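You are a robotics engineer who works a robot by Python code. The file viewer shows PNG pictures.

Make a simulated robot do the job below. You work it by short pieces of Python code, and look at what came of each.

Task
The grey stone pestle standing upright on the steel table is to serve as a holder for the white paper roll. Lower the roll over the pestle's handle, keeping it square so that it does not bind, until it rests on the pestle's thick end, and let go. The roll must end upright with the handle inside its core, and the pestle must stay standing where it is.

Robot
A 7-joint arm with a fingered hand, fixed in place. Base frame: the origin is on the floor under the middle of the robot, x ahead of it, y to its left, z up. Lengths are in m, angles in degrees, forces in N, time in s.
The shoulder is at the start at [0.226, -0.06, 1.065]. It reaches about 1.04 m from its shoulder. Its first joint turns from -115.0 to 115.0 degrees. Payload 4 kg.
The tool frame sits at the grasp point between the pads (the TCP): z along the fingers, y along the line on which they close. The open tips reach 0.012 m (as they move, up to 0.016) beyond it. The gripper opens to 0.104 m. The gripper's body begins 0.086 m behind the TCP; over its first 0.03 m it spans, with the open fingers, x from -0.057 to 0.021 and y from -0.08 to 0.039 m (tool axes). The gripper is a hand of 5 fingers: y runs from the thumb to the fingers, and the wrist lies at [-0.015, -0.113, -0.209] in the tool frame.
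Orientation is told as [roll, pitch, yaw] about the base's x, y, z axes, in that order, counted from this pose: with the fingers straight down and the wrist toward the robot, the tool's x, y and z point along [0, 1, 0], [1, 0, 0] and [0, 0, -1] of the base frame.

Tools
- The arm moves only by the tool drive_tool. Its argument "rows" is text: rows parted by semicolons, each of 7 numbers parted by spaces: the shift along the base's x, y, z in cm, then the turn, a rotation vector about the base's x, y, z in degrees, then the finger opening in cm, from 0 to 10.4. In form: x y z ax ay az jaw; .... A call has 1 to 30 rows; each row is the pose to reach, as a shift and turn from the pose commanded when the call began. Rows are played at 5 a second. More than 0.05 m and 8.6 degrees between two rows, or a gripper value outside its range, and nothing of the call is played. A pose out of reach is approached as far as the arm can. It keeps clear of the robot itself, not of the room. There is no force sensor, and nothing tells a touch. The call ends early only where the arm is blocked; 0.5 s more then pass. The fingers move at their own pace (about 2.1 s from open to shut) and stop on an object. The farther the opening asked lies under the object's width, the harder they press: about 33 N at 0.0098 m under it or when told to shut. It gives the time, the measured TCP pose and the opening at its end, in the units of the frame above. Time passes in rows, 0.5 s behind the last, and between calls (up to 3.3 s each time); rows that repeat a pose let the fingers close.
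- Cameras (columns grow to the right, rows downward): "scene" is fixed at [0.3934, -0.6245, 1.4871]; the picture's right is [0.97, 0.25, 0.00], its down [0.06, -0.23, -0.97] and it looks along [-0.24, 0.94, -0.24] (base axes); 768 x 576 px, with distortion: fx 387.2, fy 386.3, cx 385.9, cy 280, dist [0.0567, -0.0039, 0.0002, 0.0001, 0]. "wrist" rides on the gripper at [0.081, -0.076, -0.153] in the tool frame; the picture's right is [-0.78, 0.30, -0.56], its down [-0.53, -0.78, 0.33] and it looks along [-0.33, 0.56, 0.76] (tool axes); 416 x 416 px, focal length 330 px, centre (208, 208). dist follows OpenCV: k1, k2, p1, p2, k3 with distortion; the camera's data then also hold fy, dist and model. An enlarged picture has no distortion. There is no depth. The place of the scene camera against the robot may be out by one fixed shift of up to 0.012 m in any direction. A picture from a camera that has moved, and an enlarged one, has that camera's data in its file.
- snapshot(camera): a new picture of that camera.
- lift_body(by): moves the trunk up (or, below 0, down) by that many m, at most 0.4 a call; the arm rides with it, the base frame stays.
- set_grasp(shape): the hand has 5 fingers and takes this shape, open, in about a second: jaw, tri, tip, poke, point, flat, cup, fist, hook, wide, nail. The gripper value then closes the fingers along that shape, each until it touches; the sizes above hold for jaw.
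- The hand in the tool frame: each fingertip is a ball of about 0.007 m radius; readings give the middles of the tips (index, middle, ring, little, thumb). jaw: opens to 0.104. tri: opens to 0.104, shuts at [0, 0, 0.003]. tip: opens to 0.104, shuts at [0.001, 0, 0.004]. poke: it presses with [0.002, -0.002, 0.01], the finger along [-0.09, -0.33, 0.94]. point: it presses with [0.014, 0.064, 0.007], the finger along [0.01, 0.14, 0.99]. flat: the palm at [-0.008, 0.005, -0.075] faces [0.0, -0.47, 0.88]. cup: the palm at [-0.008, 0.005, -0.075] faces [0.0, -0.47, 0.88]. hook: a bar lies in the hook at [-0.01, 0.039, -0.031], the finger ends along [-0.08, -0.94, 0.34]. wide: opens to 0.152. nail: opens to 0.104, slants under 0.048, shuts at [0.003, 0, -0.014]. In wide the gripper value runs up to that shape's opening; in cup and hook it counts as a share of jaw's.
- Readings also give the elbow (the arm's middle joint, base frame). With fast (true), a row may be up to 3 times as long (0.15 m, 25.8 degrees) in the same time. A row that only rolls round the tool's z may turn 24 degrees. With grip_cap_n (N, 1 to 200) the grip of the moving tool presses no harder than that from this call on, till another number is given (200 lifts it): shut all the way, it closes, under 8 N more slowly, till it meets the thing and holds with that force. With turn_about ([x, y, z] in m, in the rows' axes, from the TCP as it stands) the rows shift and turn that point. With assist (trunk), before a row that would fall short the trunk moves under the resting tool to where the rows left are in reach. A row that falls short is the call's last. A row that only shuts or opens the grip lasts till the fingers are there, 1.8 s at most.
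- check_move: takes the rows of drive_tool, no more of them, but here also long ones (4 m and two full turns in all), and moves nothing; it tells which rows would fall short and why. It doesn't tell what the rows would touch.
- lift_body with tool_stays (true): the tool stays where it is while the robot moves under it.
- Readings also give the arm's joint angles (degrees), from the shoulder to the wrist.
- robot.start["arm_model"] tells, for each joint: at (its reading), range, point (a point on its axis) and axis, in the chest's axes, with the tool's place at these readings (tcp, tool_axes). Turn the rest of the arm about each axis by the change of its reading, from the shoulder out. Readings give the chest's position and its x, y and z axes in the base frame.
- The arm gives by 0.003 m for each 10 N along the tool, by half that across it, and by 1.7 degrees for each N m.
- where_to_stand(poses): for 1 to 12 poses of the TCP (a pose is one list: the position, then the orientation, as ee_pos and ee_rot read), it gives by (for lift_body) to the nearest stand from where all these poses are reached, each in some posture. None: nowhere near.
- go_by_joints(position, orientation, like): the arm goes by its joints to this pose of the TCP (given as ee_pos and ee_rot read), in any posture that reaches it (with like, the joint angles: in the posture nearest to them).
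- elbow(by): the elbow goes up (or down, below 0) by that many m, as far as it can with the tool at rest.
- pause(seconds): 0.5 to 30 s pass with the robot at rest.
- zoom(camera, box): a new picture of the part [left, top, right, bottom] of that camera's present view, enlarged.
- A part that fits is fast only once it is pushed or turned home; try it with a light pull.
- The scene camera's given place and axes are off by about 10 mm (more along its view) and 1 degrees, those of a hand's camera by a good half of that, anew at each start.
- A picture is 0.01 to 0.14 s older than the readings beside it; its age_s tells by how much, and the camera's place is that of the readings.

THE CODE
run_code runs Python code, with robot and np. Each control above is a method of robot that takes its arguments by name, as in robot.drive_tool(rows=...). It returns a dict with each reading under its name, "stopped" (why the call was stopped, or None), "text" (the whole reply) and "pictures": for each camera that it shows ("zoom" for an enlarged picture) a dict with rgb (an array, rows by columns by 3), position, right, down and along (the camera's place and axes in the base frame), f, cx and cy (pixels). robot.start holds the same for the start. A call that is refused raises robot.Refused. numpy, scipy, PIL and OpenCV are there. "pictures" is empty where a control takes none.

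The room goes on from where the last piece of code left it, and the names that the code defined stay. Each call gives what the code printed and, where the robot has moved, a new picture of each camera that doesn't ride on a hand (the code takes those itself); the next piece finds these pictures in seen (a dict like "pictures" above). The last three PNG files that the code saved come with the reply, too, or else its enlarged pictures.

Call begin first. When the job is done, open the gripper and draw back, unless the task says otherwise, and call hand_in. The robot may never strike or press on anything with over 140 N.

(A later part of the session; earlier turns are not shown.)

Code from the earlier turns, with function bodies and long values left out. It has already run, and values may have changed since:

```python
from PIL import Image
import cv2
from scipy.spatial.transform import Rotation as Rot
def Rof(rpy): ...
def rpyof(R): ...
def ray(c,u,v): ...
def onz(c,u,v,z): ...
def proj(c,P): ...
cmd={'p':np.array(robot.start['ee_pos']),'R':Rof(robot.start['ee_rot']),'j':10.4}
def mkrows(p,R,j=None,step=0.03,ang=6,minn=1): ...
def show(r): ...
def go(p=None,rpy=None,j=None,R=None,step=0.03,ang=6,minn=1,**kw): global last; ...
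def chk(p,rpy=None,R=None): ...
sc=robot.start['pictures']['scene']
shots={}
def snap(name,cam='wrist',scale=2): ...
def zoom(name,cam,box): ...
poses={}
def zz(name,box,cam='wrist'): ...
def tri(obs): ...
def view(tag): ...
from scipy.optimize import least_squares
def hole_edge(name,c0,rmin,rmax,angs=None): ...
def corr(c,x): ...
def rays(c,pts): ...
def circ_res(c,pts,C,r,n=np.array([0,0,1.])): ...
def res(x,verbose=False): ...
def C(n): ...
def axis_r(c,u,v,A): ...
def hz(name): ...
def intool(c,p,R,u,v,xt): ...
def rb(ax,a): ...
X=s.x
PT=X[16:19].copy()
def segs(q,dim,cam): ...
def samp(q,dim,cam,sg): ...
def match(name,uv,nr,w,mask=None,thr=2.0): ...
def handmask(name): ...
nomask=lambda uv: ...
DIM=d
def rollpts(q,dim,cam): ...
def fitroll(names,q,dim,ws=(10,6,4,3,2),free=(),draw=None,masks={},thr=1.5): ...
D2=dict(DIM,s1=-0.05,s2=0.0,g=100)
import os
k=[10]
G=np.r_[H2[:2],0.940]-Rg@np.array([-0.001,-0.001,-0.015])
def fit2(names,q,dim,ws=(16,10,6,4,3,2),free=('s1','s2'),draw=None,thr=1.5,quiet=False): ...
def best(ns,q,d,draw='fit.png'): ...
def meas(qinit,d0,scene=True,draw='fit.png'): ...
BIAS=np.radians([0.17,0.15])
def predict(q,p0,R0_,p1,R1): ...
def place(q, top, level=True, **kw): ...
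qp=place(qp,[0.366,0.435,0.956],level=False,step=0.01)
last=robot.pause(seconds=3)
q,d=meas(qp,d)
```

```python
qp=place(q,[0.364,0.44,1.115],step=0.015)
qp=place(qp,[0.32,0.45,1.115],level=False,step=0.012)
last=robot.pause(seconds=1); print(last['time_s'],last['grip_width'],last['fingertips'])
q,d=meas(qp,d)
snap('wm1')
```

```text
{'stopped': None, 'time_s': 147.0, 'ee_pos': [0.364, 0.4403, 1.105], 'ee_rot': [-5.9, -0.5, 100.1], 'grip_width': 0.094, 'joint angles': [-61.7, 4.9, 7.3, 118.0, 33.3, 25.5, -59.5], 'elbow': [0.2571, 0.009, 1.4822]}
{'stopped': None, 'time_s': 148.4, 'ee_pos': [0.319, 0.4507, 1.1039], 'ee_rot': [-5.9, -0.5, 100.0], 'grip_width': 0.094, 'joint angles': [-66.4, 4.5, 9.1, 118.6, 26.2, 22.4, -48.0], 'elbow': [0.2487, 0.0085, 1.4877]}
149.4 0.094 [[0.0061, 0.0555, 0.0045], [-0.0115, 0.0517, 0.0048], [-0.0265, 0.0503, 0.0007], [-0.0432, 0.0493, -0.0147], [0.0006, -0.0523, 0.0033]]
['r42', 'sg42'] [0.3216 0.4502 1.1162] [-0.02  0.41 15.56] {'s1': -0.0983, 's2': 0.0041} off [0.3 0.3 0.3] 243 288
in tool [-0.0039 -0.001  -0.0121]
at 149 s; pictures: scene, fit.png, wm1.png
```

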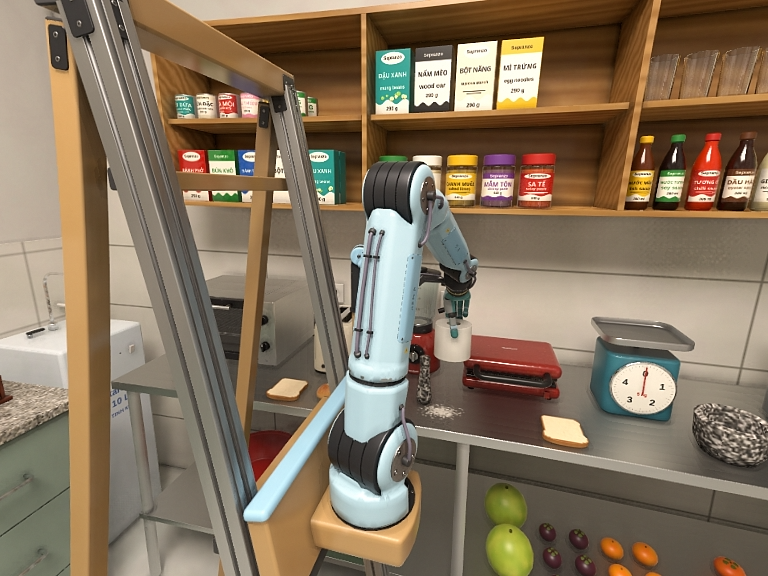

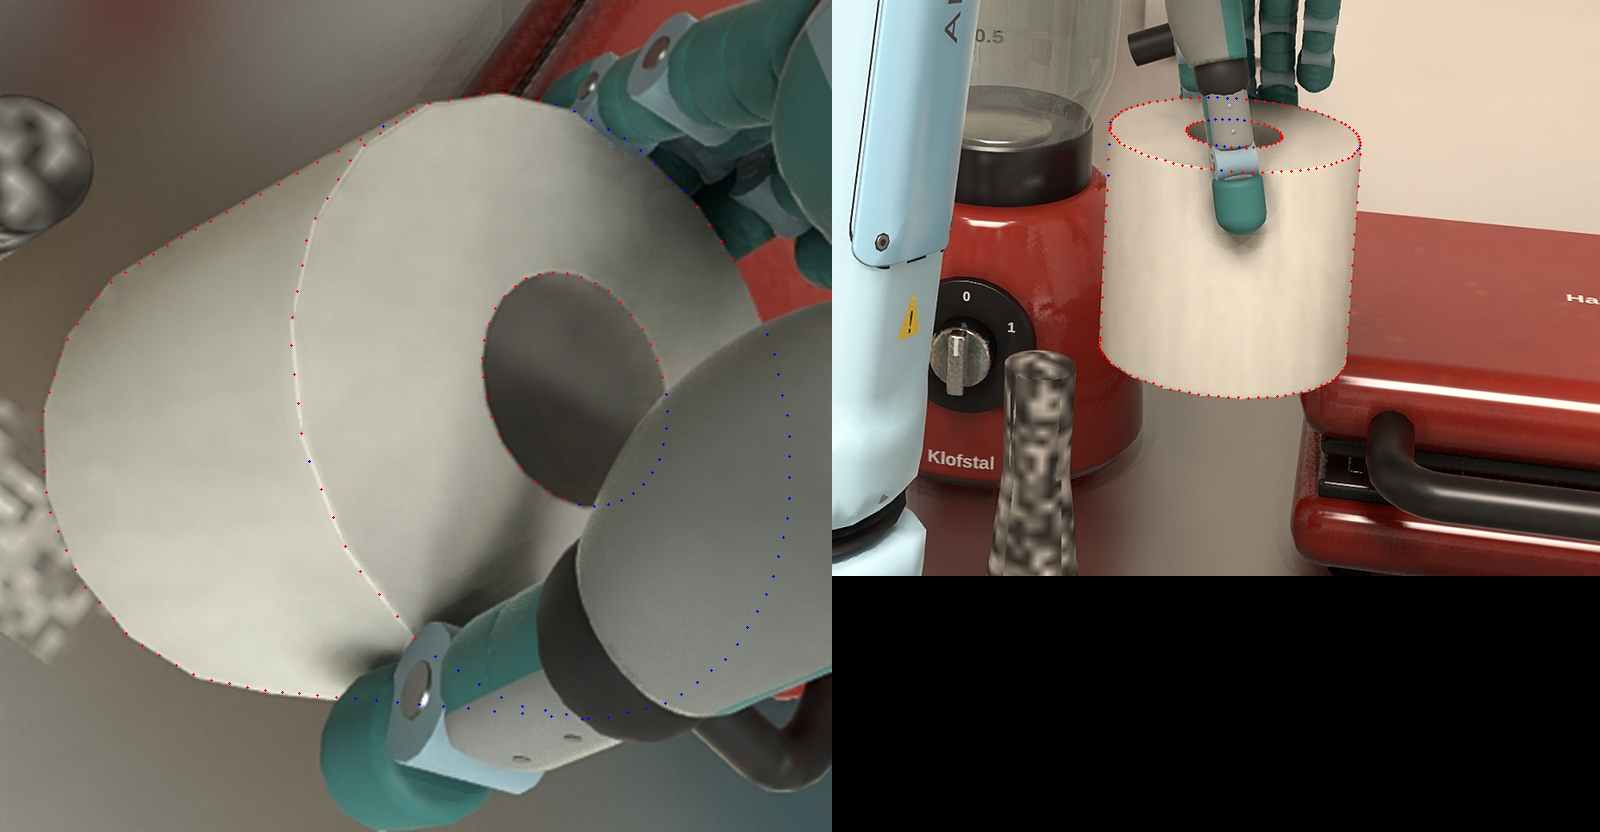

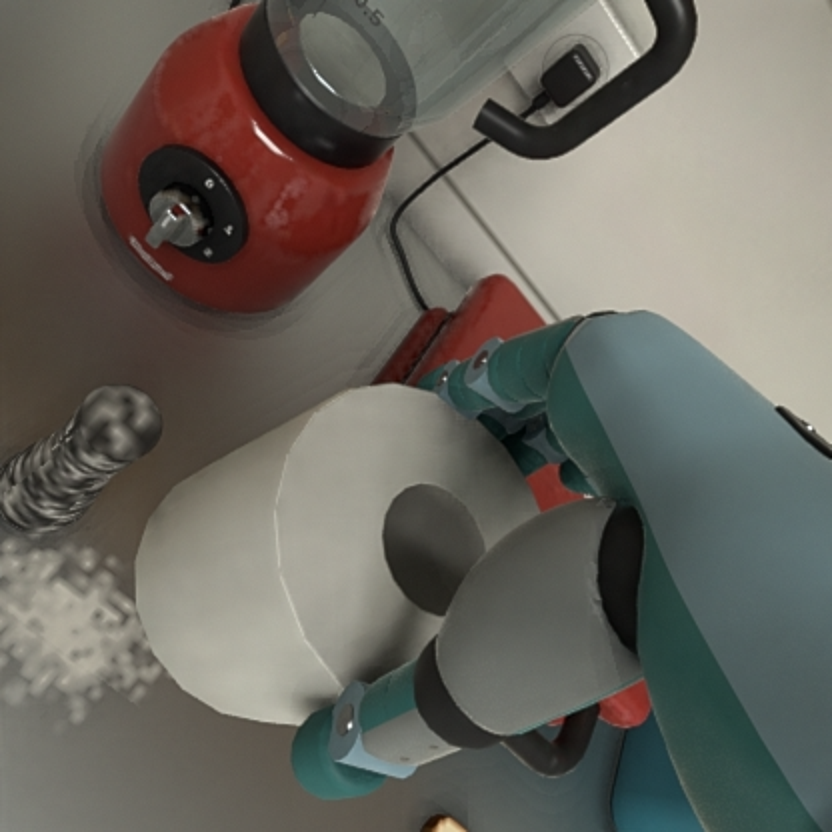

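```python
def fitcircle(name,Cc,r,angs,ws=(6,3,2),draw=None):
    Cc=np.array(Cc,float); cam=C(name); a=np.radians(angs); U=np.c_[np.cos(a),np.sin(a),0*a]; Tg=np.c_[-np.sin(a),np.cos(a),0*a]
    for w in ws:
        uv=proj(cam,Cc+r*U); t=proj(cam,Cc+r*U+1e-4*Tg)-uv; t/=np.linalg.norm(t,axis=1)[:,None]; nr=np.c_[-t[:,1],t[:,0]]
        m,ok=match(name,uv,nr,w,None,2.0)
        s=least_squares(lambda x:((proj(cam,np.r_[x,Cc[2]]+r*U)-m)*nr).sum(1)[ok],Cc[:2],loss='cauchy',f_scale=max(0.7,w/3),x_scale=1e-3); Cc[:2]=s.x
    if draw:
        im=cv2.resize(shots[name]['rgb'],None,fx=2,fy=2,interpolation=cv2.INTER_CUBIC)
        for p in proj(cam,Cc+r*U): cv2.circle(im,tuple(int(v) for v in p*2),1,(255,0,0),-1)
        Image.fromarray(im).save(draw)
    return Cc,np.median(np.abs(s.fun))
u,v=proj(C('wm1'),PT)[0]
zz('pm1',[u-40,v-40,u+40,v+40]); os.remove('pm1.png')
print(PT,fitcircle('pm1',PT,0.016,np.arange(0,360,5),ws=(12,6,3),draw='fitA.png'))
print(fitcircle('sg42',PT,0.016,np.arange(0,360,5),ws=(4,2,2),draw='fitB.png'))
for n in('p1','p2','p3','p4','p6','p7','p8','p9'): print(n,fitcircle(n,PT,0.016,np.arange(0,360,5),ws=(12,6,3)))
```

```text
[0.2392 0.4727 0.9904] (array([0.2394, 0.472 , 0.9904]), np.float64(0.6729522374149403))
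(array([0.2391, 0.4733, 0.9904]), np.float64(0.2395122490542936))
p1 (array([0.2389, 0.4722, 0.9904]), np.float64(0.7626231171598635))
p2 (array([0.2391, 0.4725, 0.9904]), np.float64(0.7351552671924175))
p3 (array([0.2388, 0.473 , 0.9904]), np.float64(0.2973301827341274))
p4 (array([0.2391, 0.4727, 0.9904]), np.float64(0.26616048692181943))
p6 (array([0.238 , 0.4722, 0.9904]), np.float64(0.7518227266987056))
p7 (array([0.2394, 0.4725, 0.9904]), np.float64(0.7872948011218466))
p8 (array([0.2402, 0.4726, 0.9904]), np.float64(0.6144085313607957))
p9 (array([0.2396, 0.4732, 0.9904]), np.float64(0.4850701967430703))
at 149 s; pictures: fitA.png, fitB.png
```

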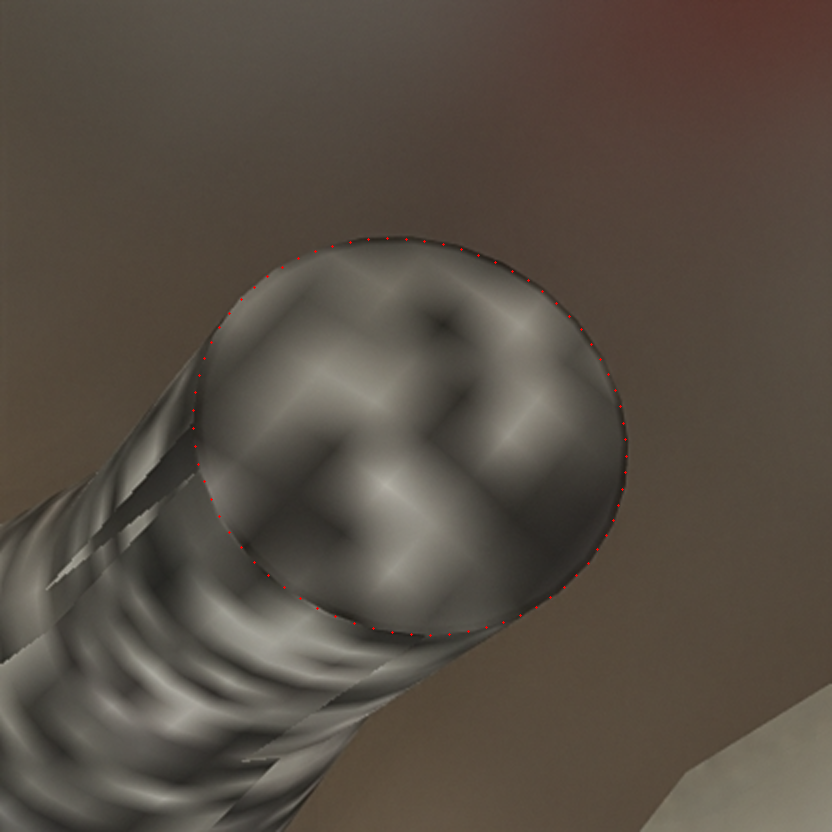

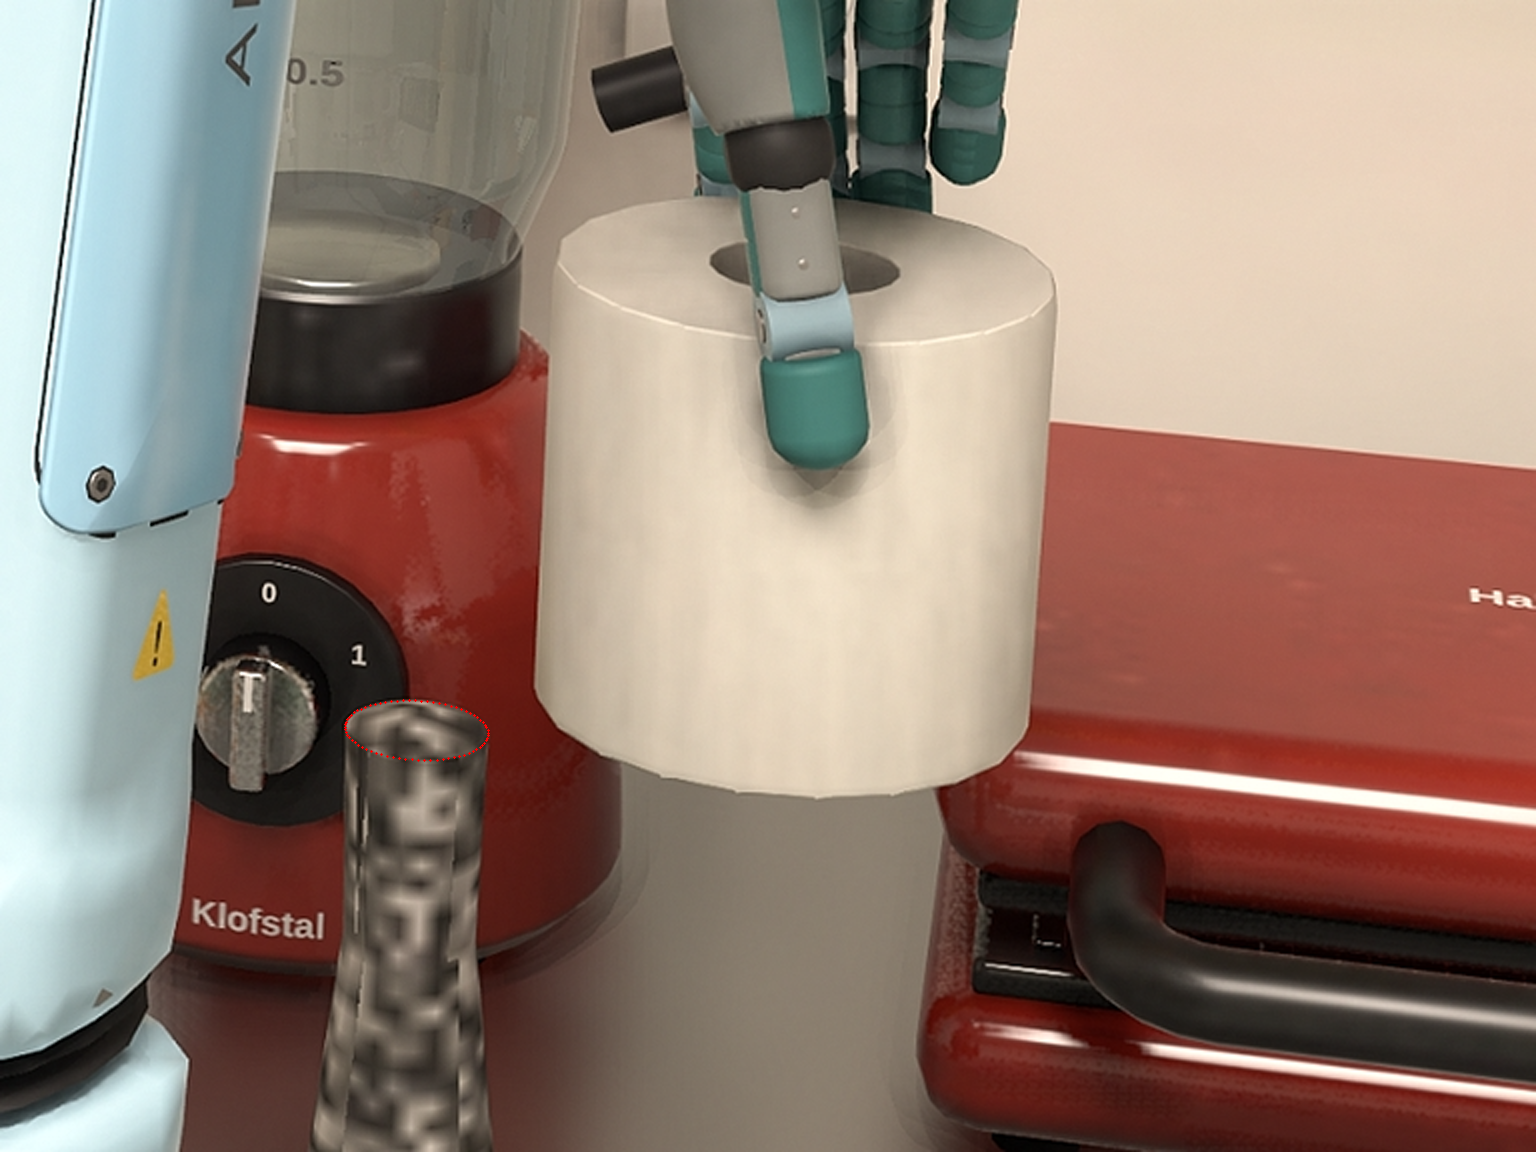

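```python
PA=np.array([0.2392,0.4726])
def rep(q):
    n=Rot.from_rotvec([q[3]-BIAS[0],q[4]-BIAS[1],0]).apply([0,0,1]); b=q[:3]-n*DIM['h']
    print('top err mm',((q[:2]-PA)*1000).round(1),'bottom err mm',((b[:2]-PA)*1000).round(1),'bottom z',b[2].round(4))
qp=place(q,[*PA,1.112],step=0.012)
qp=place(qp,[*PA,1.102],level=False,step=0.004)
last=robot.pause(seconds=1); print(last['time_s'],last['grip_width'],last['fingertips'])
q,d=meas(qp,d); rep(q)
```

```text
{'stopped': None, 'time_s': 151.5, 'ee_pos': [0.2372, 0.4729, 1.0993], 'ee_rot': [-6.4, -0.7, 100.0], 'grip_width': 0.094, 'joint angles': [-78.5, 5.8, 9.1, 117.8, 5.6, 18.7, -19.5], 'elbow': [0.2386, 0.0243, 1.4835]}
{'stopped': None, 'time_s': 152.6, 'ee_pos': [0.236, 0.4736, 1.0912], 'ee_rot': [-6.3, -0.5, 100.0], 'grip_width': 0.094, 'joint angles': [-78.4, 6.5, 9.3, 118.5, 5.7, 17.2, -19.7], 'elbow': [0.2354, 0.0282, 1.4822]}
153.6 0.094 [[0.0061, 0.0555, 0.0045], [-0.0115, 0.0517, 0.0048], [-0.0265, 0.0503, 0.0007], [-0.0432, 0.0493, -0.0147], [0.0006, -0.0523, 0.0033]]
['r43', 'sg43'] [0.2381 0.4737 1.1016] [ 0.16  0.21 32.38] {'s1': -0.0953, 's2': -0.0011} off [-0.1 -0.  -0.5] 216 249
in tool [-0.0035 -0.0004 -0.0102]
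top err mm [-1.1  1.1] bottom err mm [-1.2  1.1] bottom z 1.0029
at 154 s; pictures: scene, fit.png
```

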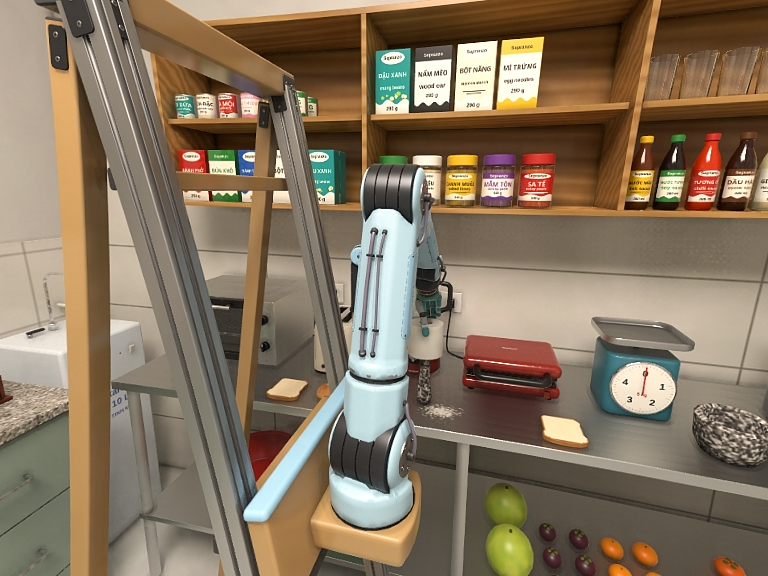

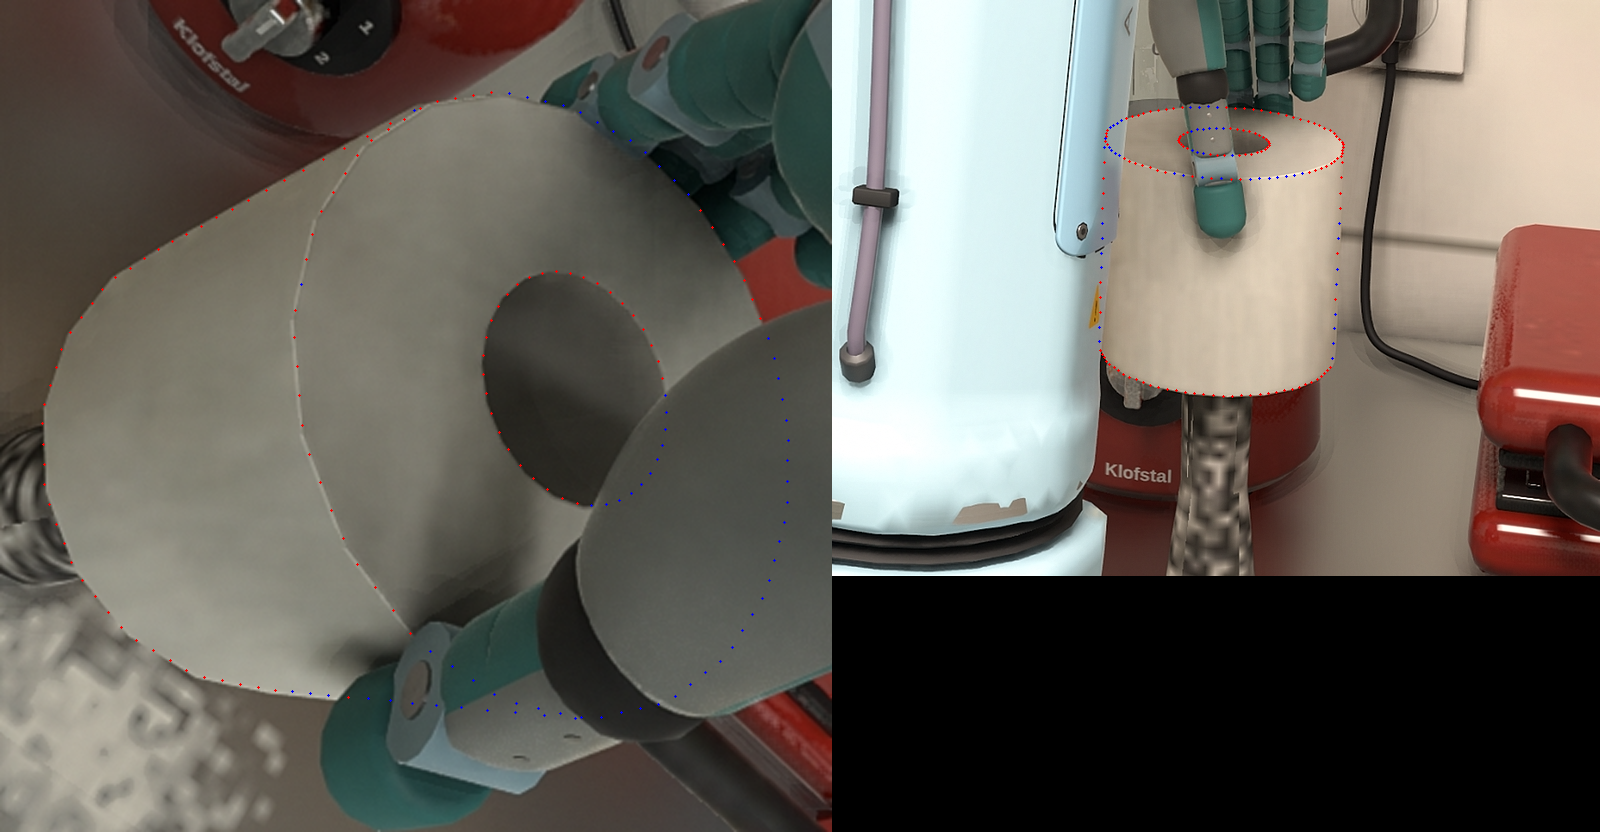

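```python
q[5]=np.radians(15)
go(cmd['p']+[0.0009,-0.0009,-0.008],step=0.002)
qp=q+[0.0009,-0.0009,-0.008,0,0,0]
last=robot.pause(seconds=0.5); print(last['ee_pos'],last['grip_width'],last['fingertips'])
q,d=meas(qp,d); rep(q)
```

```text
{'stopped': None, 'time_s': 154.9, 'ee_pos': [0.2373, 0.4715, 1.0829], 'ee_rot': [-6.3, -0.5, 100.0], 'grip_width': 0.094, 'joint angles': [-78.1, 6.9, 9.5, 119.4, 6.0, 16.0, -20.1], 'elbow': [0.2378, 0.0309, 1.479]}
[0.2373, 0.4714, 1.0827] 0.094 [[0.0061, 0.0555, 0.0045], [-0.0115, 0.0517, 0.0048], [-0.0265, 0.0503, 0.0007], [-0.0432, 0.0493, -0.0147], [0.0006, -0.0523, 0.0033]]
['r44', 'sg44'] [0.2387 0.4736 1.0939] [ 0.09  0.28 14.72] {'s1': -0.0906, 's2': 0.0014} off [-0.   0.2  0. ] 216 252
in tool [-0.003   0.002  -0.0109]
top err mm [-0.5  1. ] bottom err mm [-0.7  0.8] bottom z 0.9952
at 155 s; pictures: scene, fit.png
```

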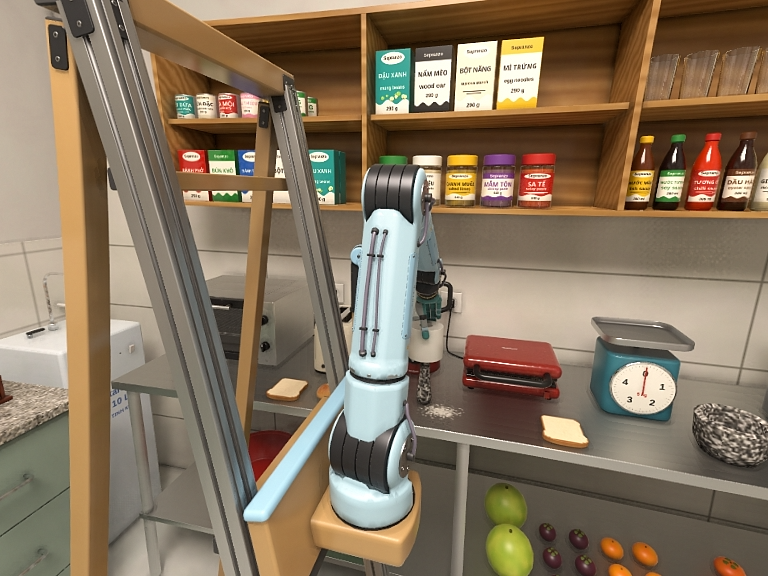

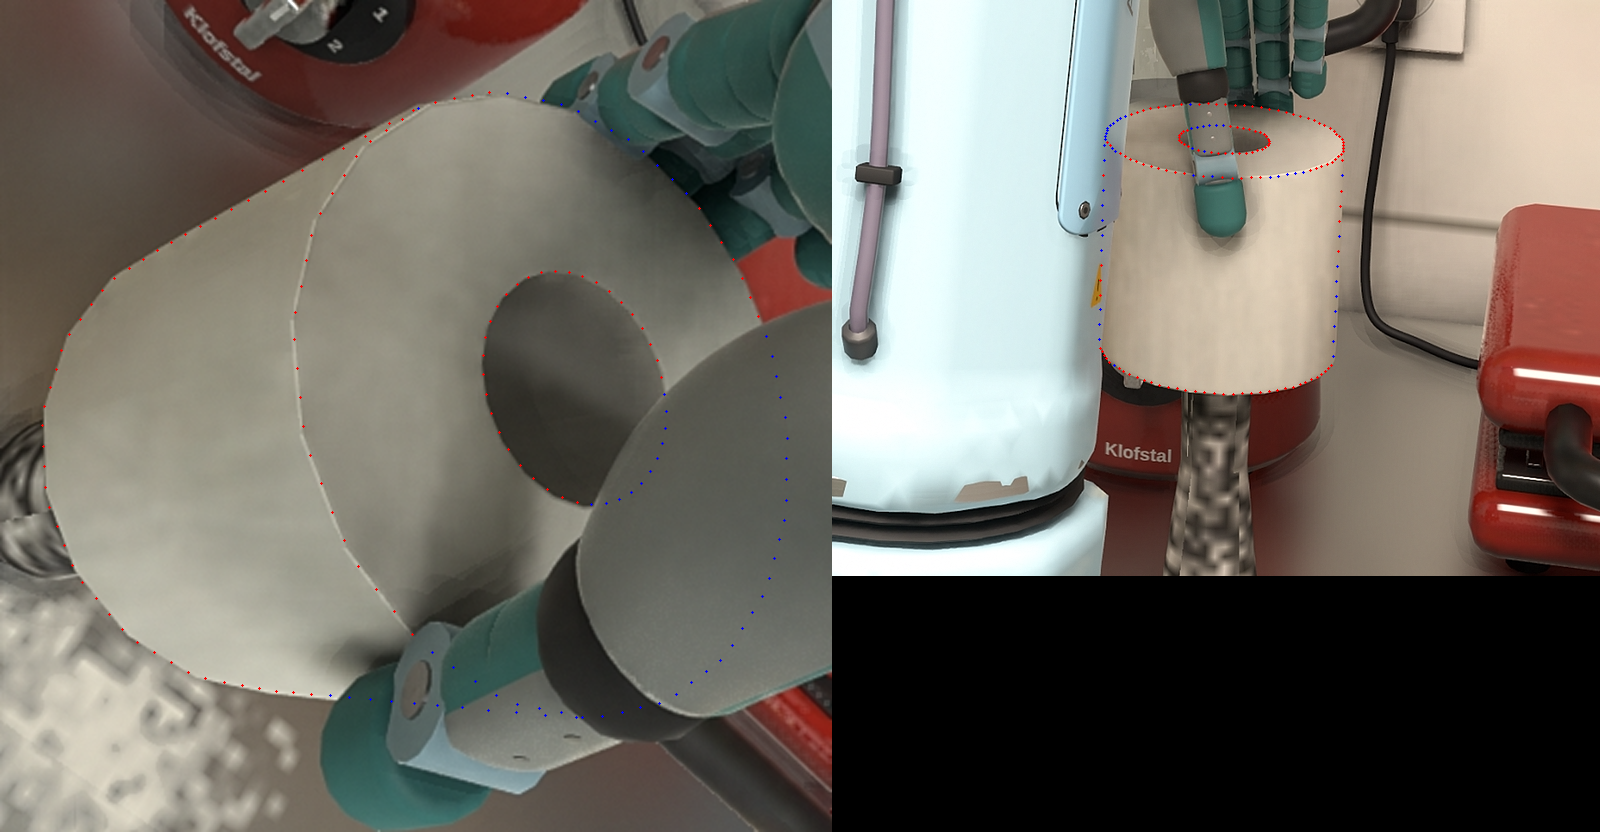

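```python
print(cmd['p'],cmd['p']+cmd['R']@np.array([-0.0035,-0.0001,-0.0115]))
def pest(tag):
    u,v=proj(corr(sc,X[6:12]),np.r_[PA,0.92])[0]
    c=zz('sp'+tag,[u-56,v-42,u+56,v+42],'scene'); im=c['rgb'].copy(); cam=C('sp'+tag)
    for zq,r in((0.9733,0.0154),(0.9474,0.0148),(0.9221,0.0163),(0.8905,0.020),(0.8585,0.0236),(0.838,0.0215)):
        P=np.r_[PA,zq+0.0062]; e=np.cross(P-cam['position'],[0,0,1]); e/=np.linalg.norm(e)
        for p in proj(cam,[P+r*e,P-r*e]): cv2.circle(im,tuple(int(round(v)) for v in p),2,(0,255,0),-1)
    Image.fromarray(im).save('sp'+tag+'.png')
go(cmd['p']+[0.0004,-0.0004,0]); 
go(cmd['p']+[0,0,-0.017],step=0.0015)
qp=q+[0.0004,-0.0004,-0.017,0,0,0]
print(last['grip_width'],last['fingertips'])
q,d=meas(qp,d); rep(q); pest('1')
```

```text
[0.2375 0.472  1.082 ] [0.2397 0.4722 1.0939]
{'stopped': None, 'time_s': 156.0, 'ee_pos': [0.2379, 0.4712, 1.0831], 'ee_rot': [-6.3, -0.5, 100.0], 'grip_width': 0.094, 'joint angles': [-77.9, 6.8, 9.6, 119.5, 6.2, 16.0, -20.4], 'elbow': [0.2378, 0.0309, 1.479]}
{'stopped': None, 'time_s': 158.8, 'ee_pos': [0.2365, 0.4715, 1.0651], 'ee_rot': [-6.3, -0.4, 100.0], 'grip_width': 0.094, 'joint angles': [-77.9, 8.1, 9.9, 121.0, 6.1, 13.1, -20.3], 'elbow': [0.2388, 0.0398, 1.4769]}
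0.094 [[0.0061, 0.0555, 0.0045], [-0.0115, 0.0517, 0.0048], [-0.0265, 0.0503, 0.0007], [-0.0432, 0.0493, -0.0147], [0.0006, -0.0523, 0.0033]]
['r45', 'sg45'] [0.2386 0.4721 1.0754] [ 0.14 -0.05 12.72] {'s1': -0.0987, 's2': 0.0022} off [ 0.   0.1 -0.7] 214 239
in tool [-0.0033  0.0003 -0.01  ]
top err mm [-0.6 -0.5] bottom err mm [-0.3 -0.5] bottom z 0.9766
at 159 s; pictures: scene, fit.png, sp1.png
```

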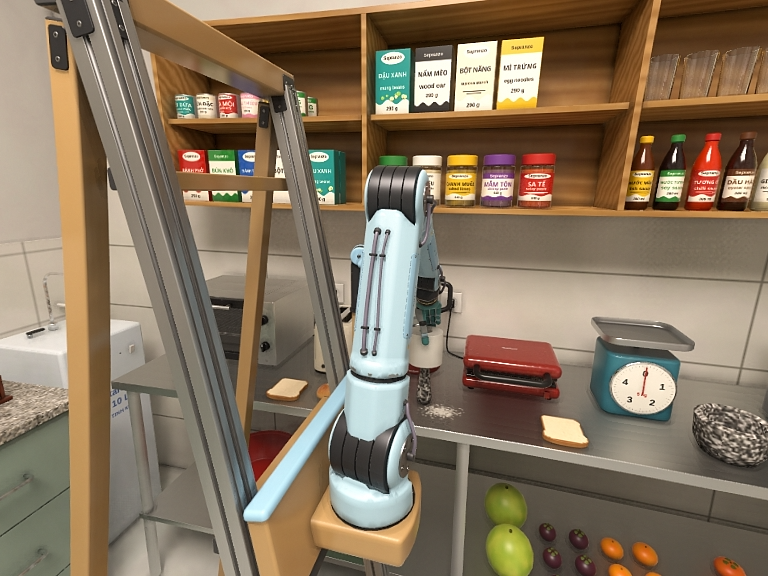

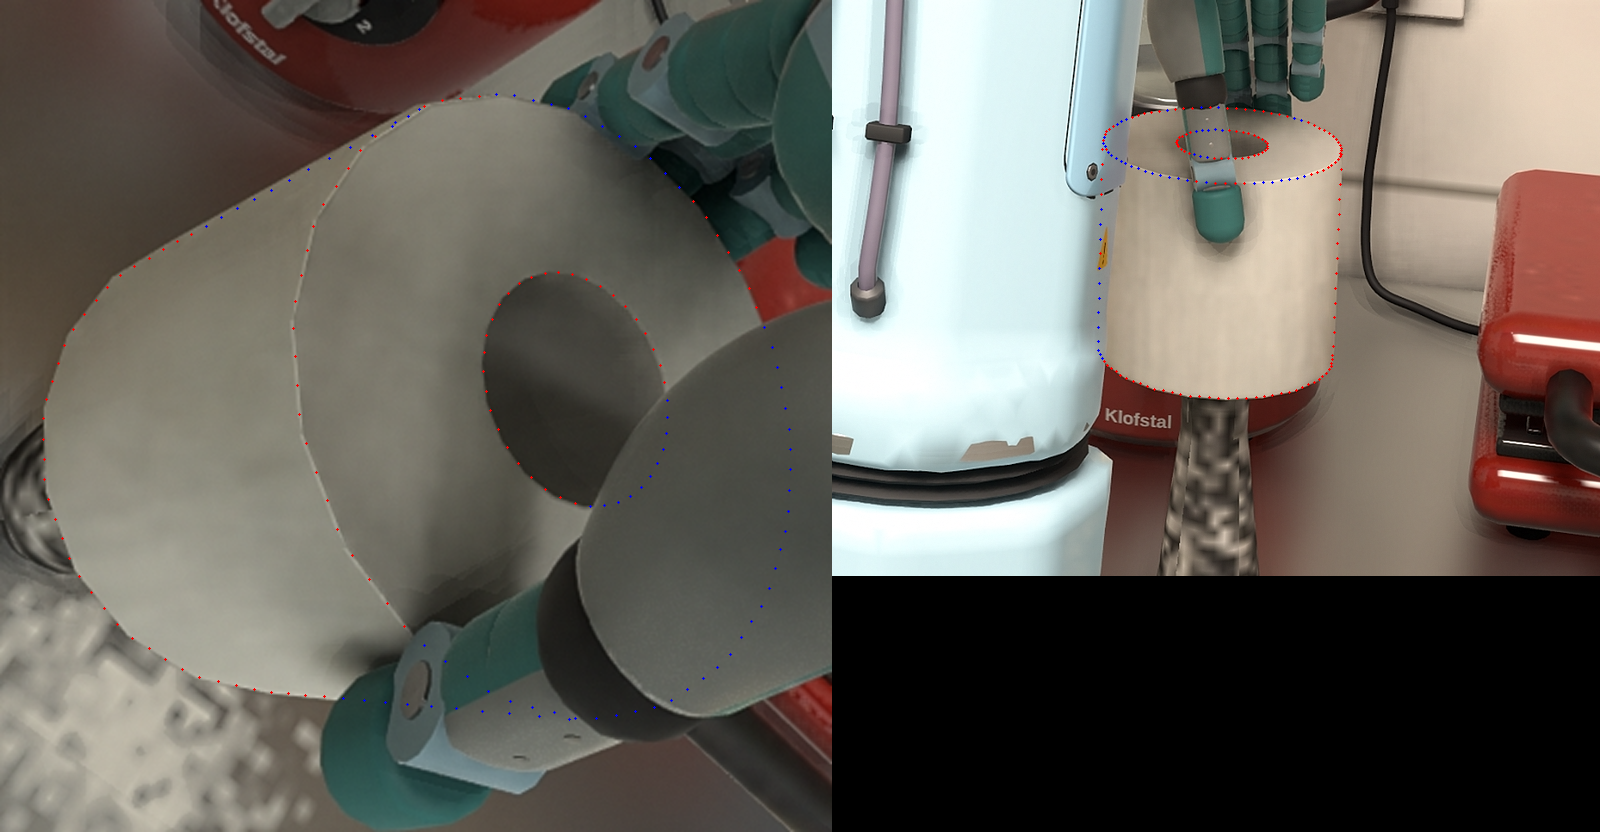

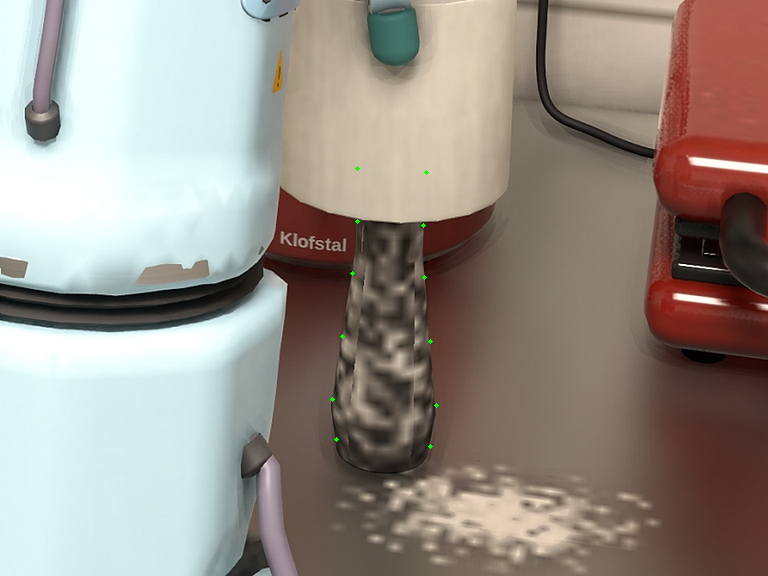

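```python
for i in range(2):
    go(cmd['p']+[0.0002,0.0001,-0.02],step=0.002)
    qp=q+[0,0,-0.02,0,0,0]; qp[5]=np.radians(14.5)
    print(last['grip_width'],last['fingertips'])
    q,d=meas(qp,d); rep(q)
pest('2')
```

```text
{'stopped': None, 'time_s': 161.3, 'ee_pos': [0.2376, 0.4712, 1.0445], 'ee_rot': [-6.3, -0.5, 100.0], 'grip_width': 0.094, 'joint angles': [-77.4, 9.9, 10.4, 122.5, 6.3, 10.0, -20.9], 'elbow': [0.2412, 0.0459, 1.4742]}
0.094 [[0.0061, 0.0555, 0.0045], [-0.0115, 0.0517, 0.0048], [-0.0265, 0.0503, 0.0007], [-0.0432, 0.0493, -0.0147], [0.0006, -0.0523, 0.0033]]
['r46', 'sg46'] [0.2393 0.4719 1.0554] [ 0.29  0.01 18.35] {'s1': -0.0986, 's2': 0.0007} off [-0.3 -0.1 -0.7] 202 229
in tool [-0.003   0.0005 -0.0106]
top err mm [ 0.1 -0.7] bottom err mm [ 0.4 -0.5] bottom z 0.9567
{'stopped': None, 'time_s': 163.9, 'ee_pos': [0.2383, 0.4723, 1.0234], 'ee_rot': [-6.3, -0.5, 100.0], 'grip_width': 0.094, 'joint angles': [-74.2, 11.8, 14.0, 123.7, 1.1, 6.9, -16.2], 'elbow': [0.2481, 0.061, 1.4713]}
0.094 [[0.0061, 0.0555, 0.0045], [-0.0115, 0.0517, 0.0048], [-0.0271, 0.0508, -0.0005], [-0.0432, 0.0493, -0.0147], [0.0006, -0.0523, 0.0033]]
['r47', 'sg47'] [0.2406 0.4726 1.0366] [ 0.16  0.11 15.5 ] {'s1': -0.098, 's2': -0.0011} off [ 0.2  0.1 -0.2] 218 258
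in tool [-0.0038  0.     -0.0129]
top err mm [1.4 0. ] bottom err mm [1.5 0. ] bottom z 0.9379
at 164 s; pictures: scene, fit.png, sp2.png
```

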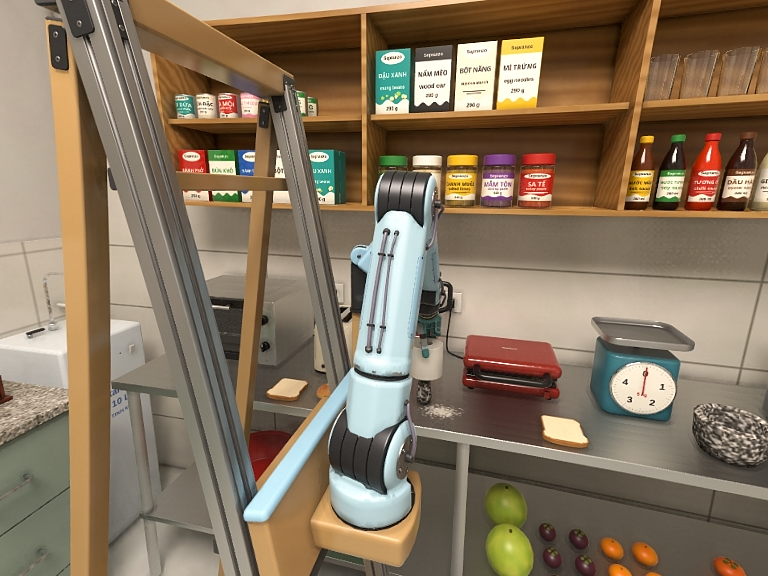

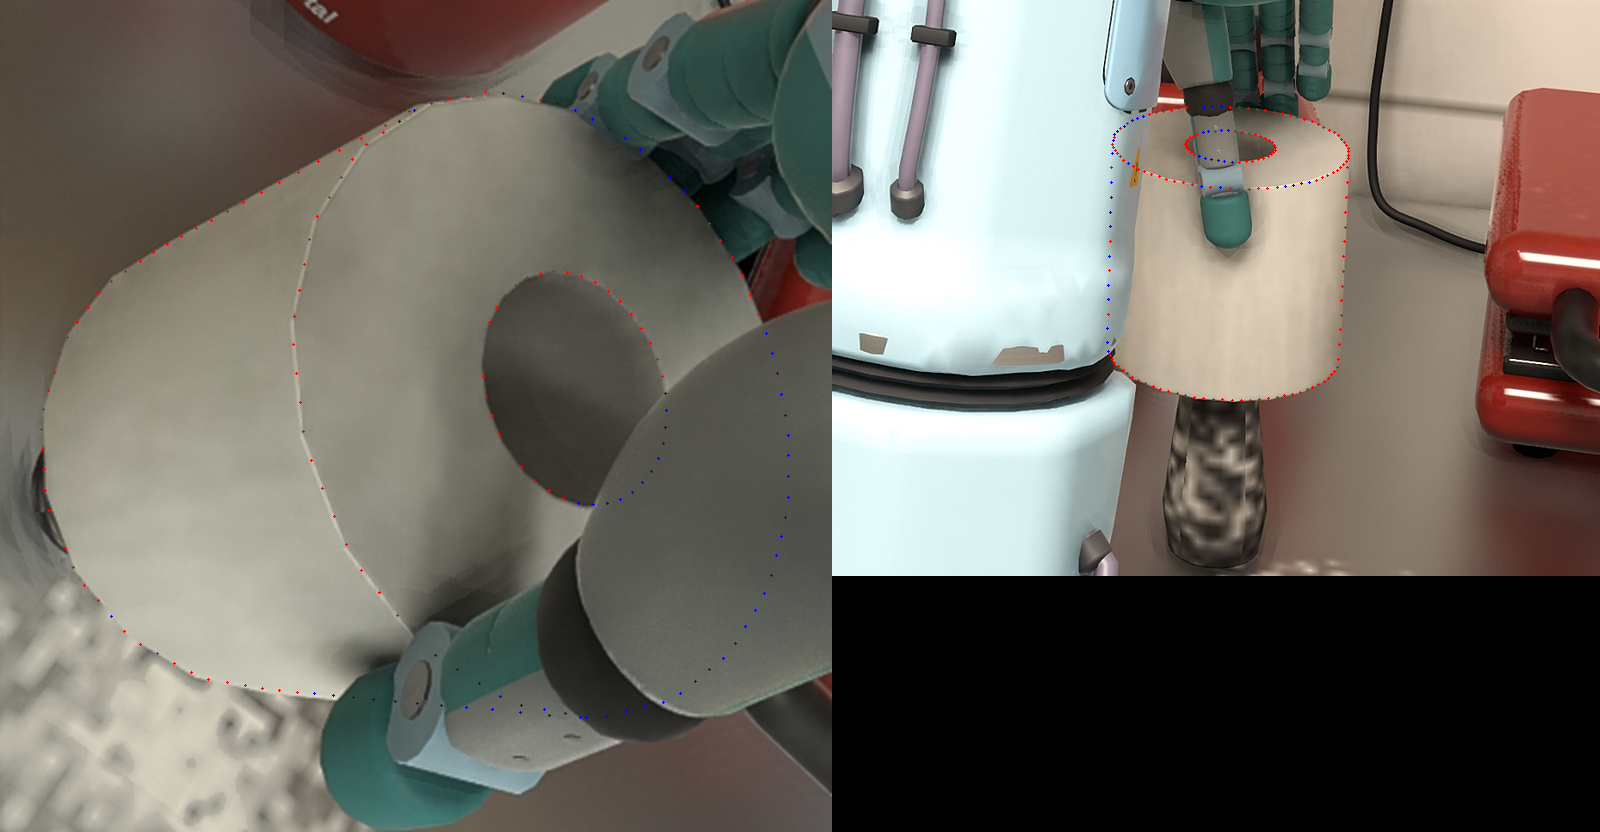

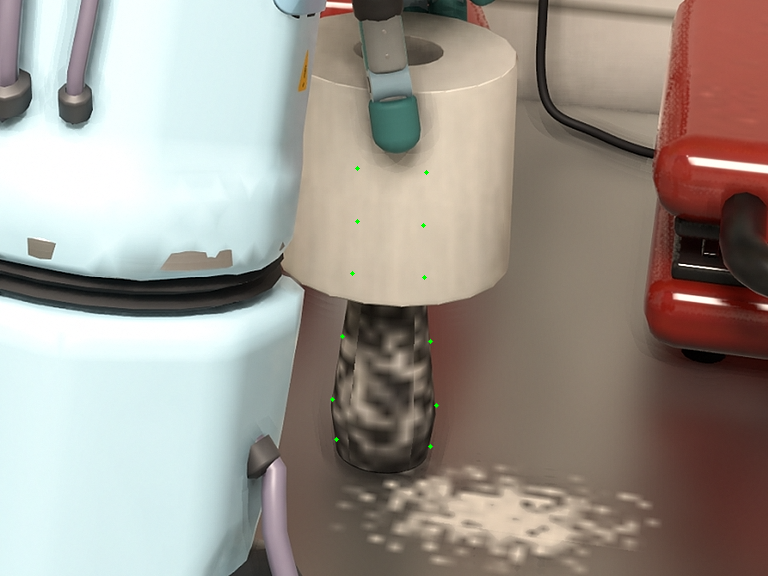

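```python
go(cmd['p']+[-0.0009,0.0,-0.003],step=0.002)
go(cmd['p']+[0,0.0,-0.016],step=0.0016)
qp=q+[-0.001,0,-0.019,0,0,0]; qp[5]=np.radians(14.5)
print(last['grip_width'],last['fingertips'])
q,d=meas(qp,d); rep(q)
pest('3')
```

```text
{'stopped': None, 'time_s': 164.6, 'ee_pos': [0.2378, 0.4701, 1.0225], 'ee_rot': [-6.3, -0.4, 100.0], 'grip_width': 0.094, 'joint angles': [-74.5, 12.0, 13.7, 123.8, 0.9, 6.6, -16.0], 'elbow': [0.2491, 0.0623, 1.4699]}
{'stopped': None, 'time_s': 167.2, 'ee_pos': [0.2384, 0.4715, 1.0082], 'ee_rot': [-6.3, -0.6, 100.0], 'grip_width': 0.0933, 'joint angles': [-73.0, 13.5, 15.5, 124.9, -8.0, 4.0, -7.4], 'elbow': [0.2557, 0.0736, 1.4681]}
0.0933 [[0.0061, 0.0555, 0.0045], [-0.0115, 0.0517, 0.0048], [-0.027, 0.0481, 0.0], [-0.0418, 0.0472, -0.0146], [0.0006, -0.0523, 0.0033]]
['r48', 'sg48'] [0.24   0.4715 1.0191] [ 0.28  0.35 19.11] {'s1': -0.1064, 's2': -0.0006} off [ 0.1  0.  -0.3] 202 237
in tool [-0.0028 -0.0002 -0.0107]
top err mm [ 0.8 -1.1] bottom err mm [ 0.5 -0.9] bottom z 0.9204
at 167 s; pictures: scene, fit.png, sp3.png
```

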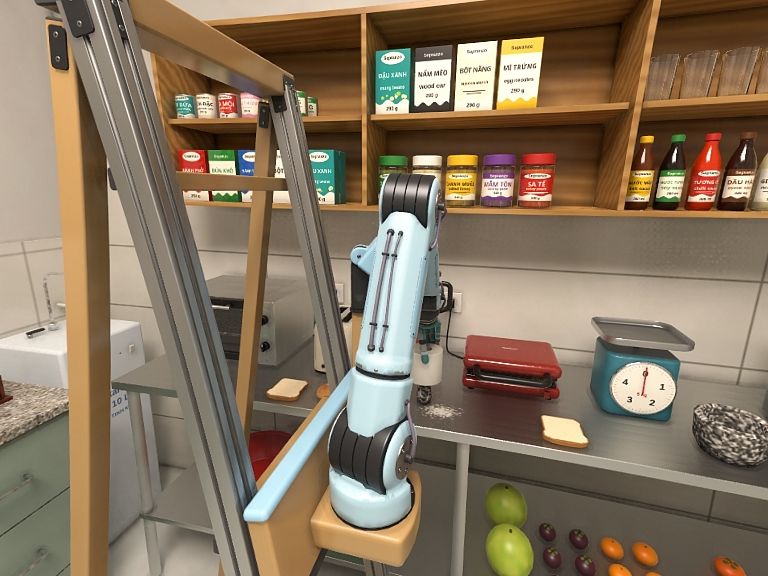

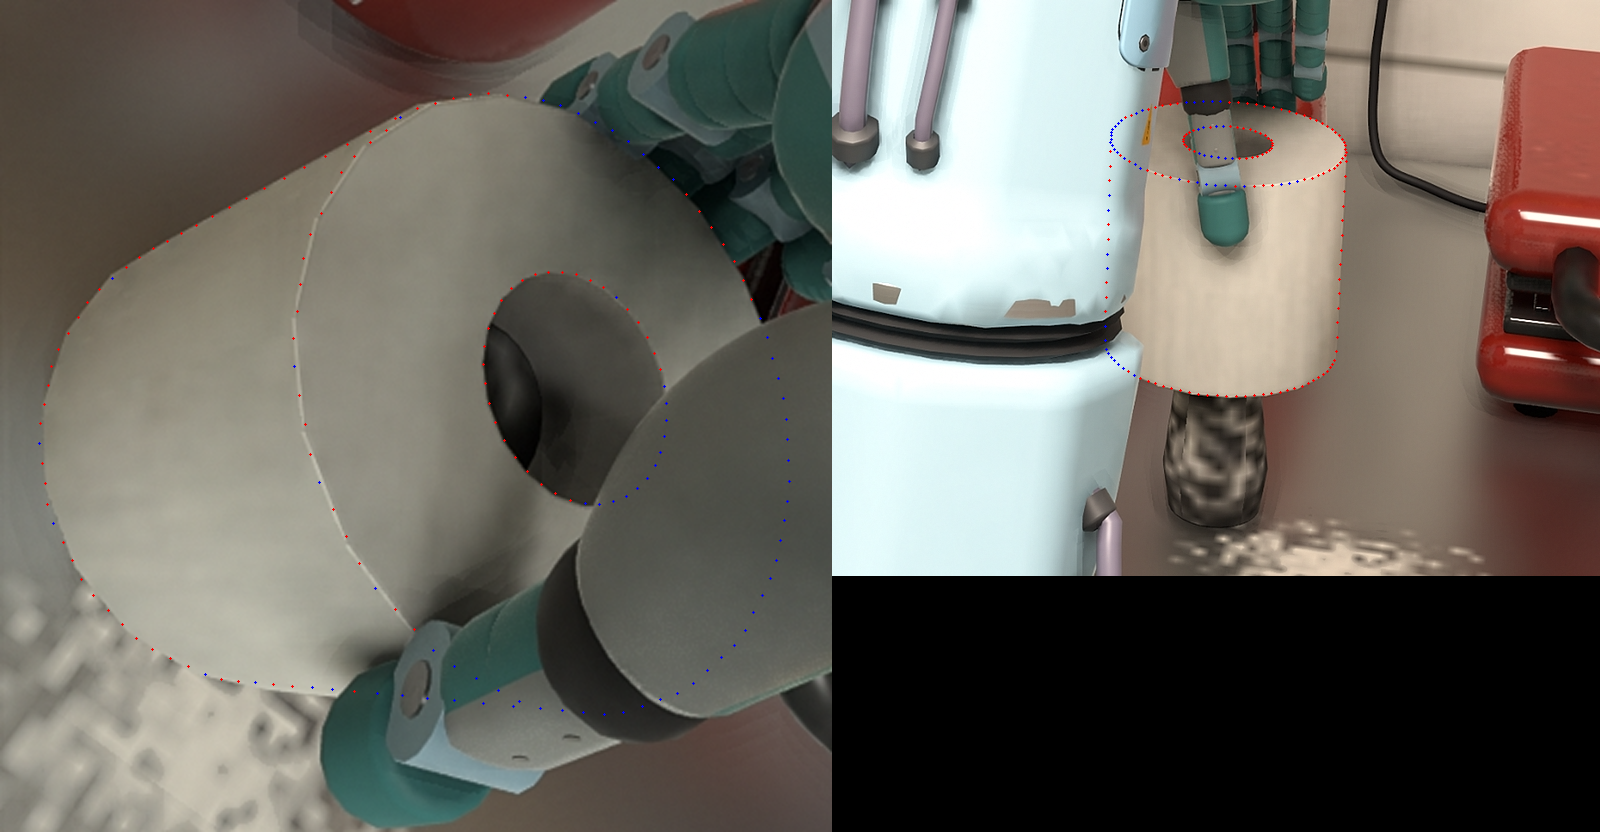

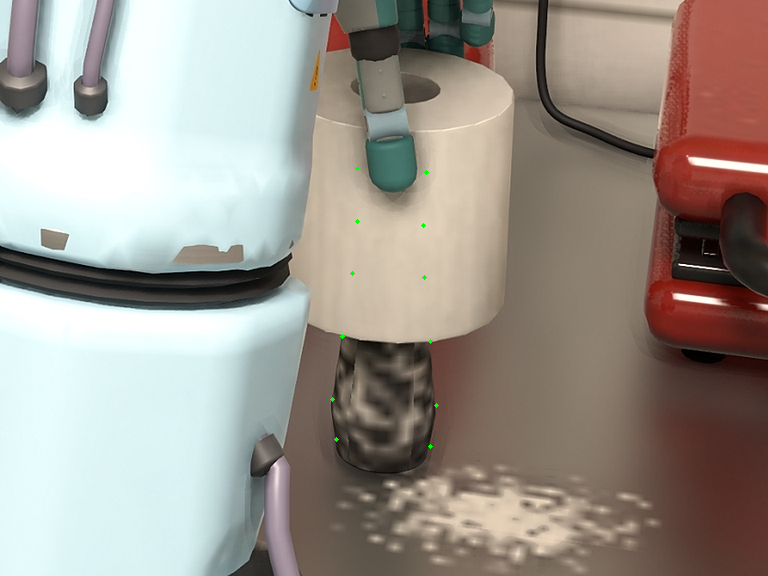

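```python
def inhand(name,q):
    dd=dict(D2,s1=-0.10,s2=0.0); qq,_,sc_=fit2([name],q,dd,ws=(8,5,3,2),free=(),quiet=True)
    c=C(name); B=np.array([c['right'],c['down'],c['along']]).T; Bt=np.array([[-0.777,0.2955,-0.5557],[-0.5336,-0.7775,0.3327],[-0.3338,0.5551,0.7619]]).T
    n=Rot.from_rotvec([qq[3],qq[4],0]).apply([0,0,1])
    print(name,'in hand mm',(1000*(Bt@B.T@(qq[:3]-c['position'])+[0.081,-0.076,-0.153])).round(1),'axis deg',np.degrees(Bt@B.T@n)[:2].round(2),sc_)
qp=q.copy(); qp[5]=np.radians(14.5)
inhand('r47',qp+[0,0,0.0175,0,0,0]); inhand('r48',qp)
go(cmd['p']+[-0.0003,0.0005,-0.004],step=0.001)
qp=qp+[0,0,-0.004,0,0,0]
print(last['grip_width'],last['fingertips'])
q,d=meas(qp,d); rep(q); inhand('r%d'%k[0],qp)
go(cmd['p']+[0,0,-0.004],step=0.001)
qp=q+[0,0,-0.004,0,0,0]; qp[5]=np.radians(14.5)
print(last['grip_width'],last['fingertips'])
q,d=meas(qp,d); rep(q); inhand('r%d'%k[0],qp)
pest('4')
```

```text
r47 in hand mm [-6.3  0.6 -1.4] axis deg [-6.59  0.74] 96
r48 in hand mm [-6.5  1.2 -0.6] axis deg [-6.95  0.69] 90
{'stopped': None, 'time_s': 168.5, 'ee_pos': [0.2365, 0.4721, 1.0052], 'ee_rot': [-6.4, -0.7, 100.0], 'grip_width': 0.093, 'joint angles': [-74.0, 13.7, 14.6, 125.1, -8.2, 3.5, -7.1], 'elbow': [0.2559, 0.077, 1.4647]}
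0.093 [[0.0061, 0.0555, 0.0045], [-0.0115, 0.0517, 0.0048], [-0.027, 0.0481, 0.0], [-0.0418, 0.0472, -0.0146], [-0.0009, -0.052, 0.0031]]
['r49', 'sg49'] [0.2384 0.4738 1.0169] [-0.38 -0.16 19.23] {'s1': -0.0806, 's2': 0.0012} off [-0.3  0.  -0.2] 171 222
in tool [-0.0035  0.0015 -0.0114]
top err mm [-0.8  1.2] bottom err mm [-0.3  0.3] bottom z 0.9182
r49 in hand mm [-6.6  1.  -1.5] axis deg [-6.32  0.59] 73
{'stopped': None, 'time_s': 169.9, 'ee_pos': [0.2365, 0.4734, 1.0012], 'ee_rot': [-6.4, -0.7, 100.0], 'grip_width': 0.0927, 'joint angles': [-74.9, 14.2, 13.7, 125.1, -8.5, 3.0, -6.8], 'elbow': [0.2531, 0.0814, 1.4682]}
0.0927 [[0.0061, 0.0555, 0.0045], [-0.0115, 0.0517, 0.0048], [-0.0276, 0.0487, 0.0004], [-0.0428, 0.0481, -0.0137], [-0.0009, -0.052, 0.0031]]
['r50', 'sg50'] [0.2384 0.4733 1.0129] [-0.34 -0.7  16.05] {'s1': -0.0718, 's2': 0.0005} off [ 0.  -0.  -0.5] 166 220
in tool [-0.0032 -0.0003 -0.0115]
top err mm [-0.8  0.7] bottom err mm [ 0.7 -0.2] bottom z 0.9142
r50 in hand mm [-5.6 -0.2 -3.9] axis deg [-6.06  0.76] 69
at 170 s; pictures: scene, fit.png, sp4.png
```

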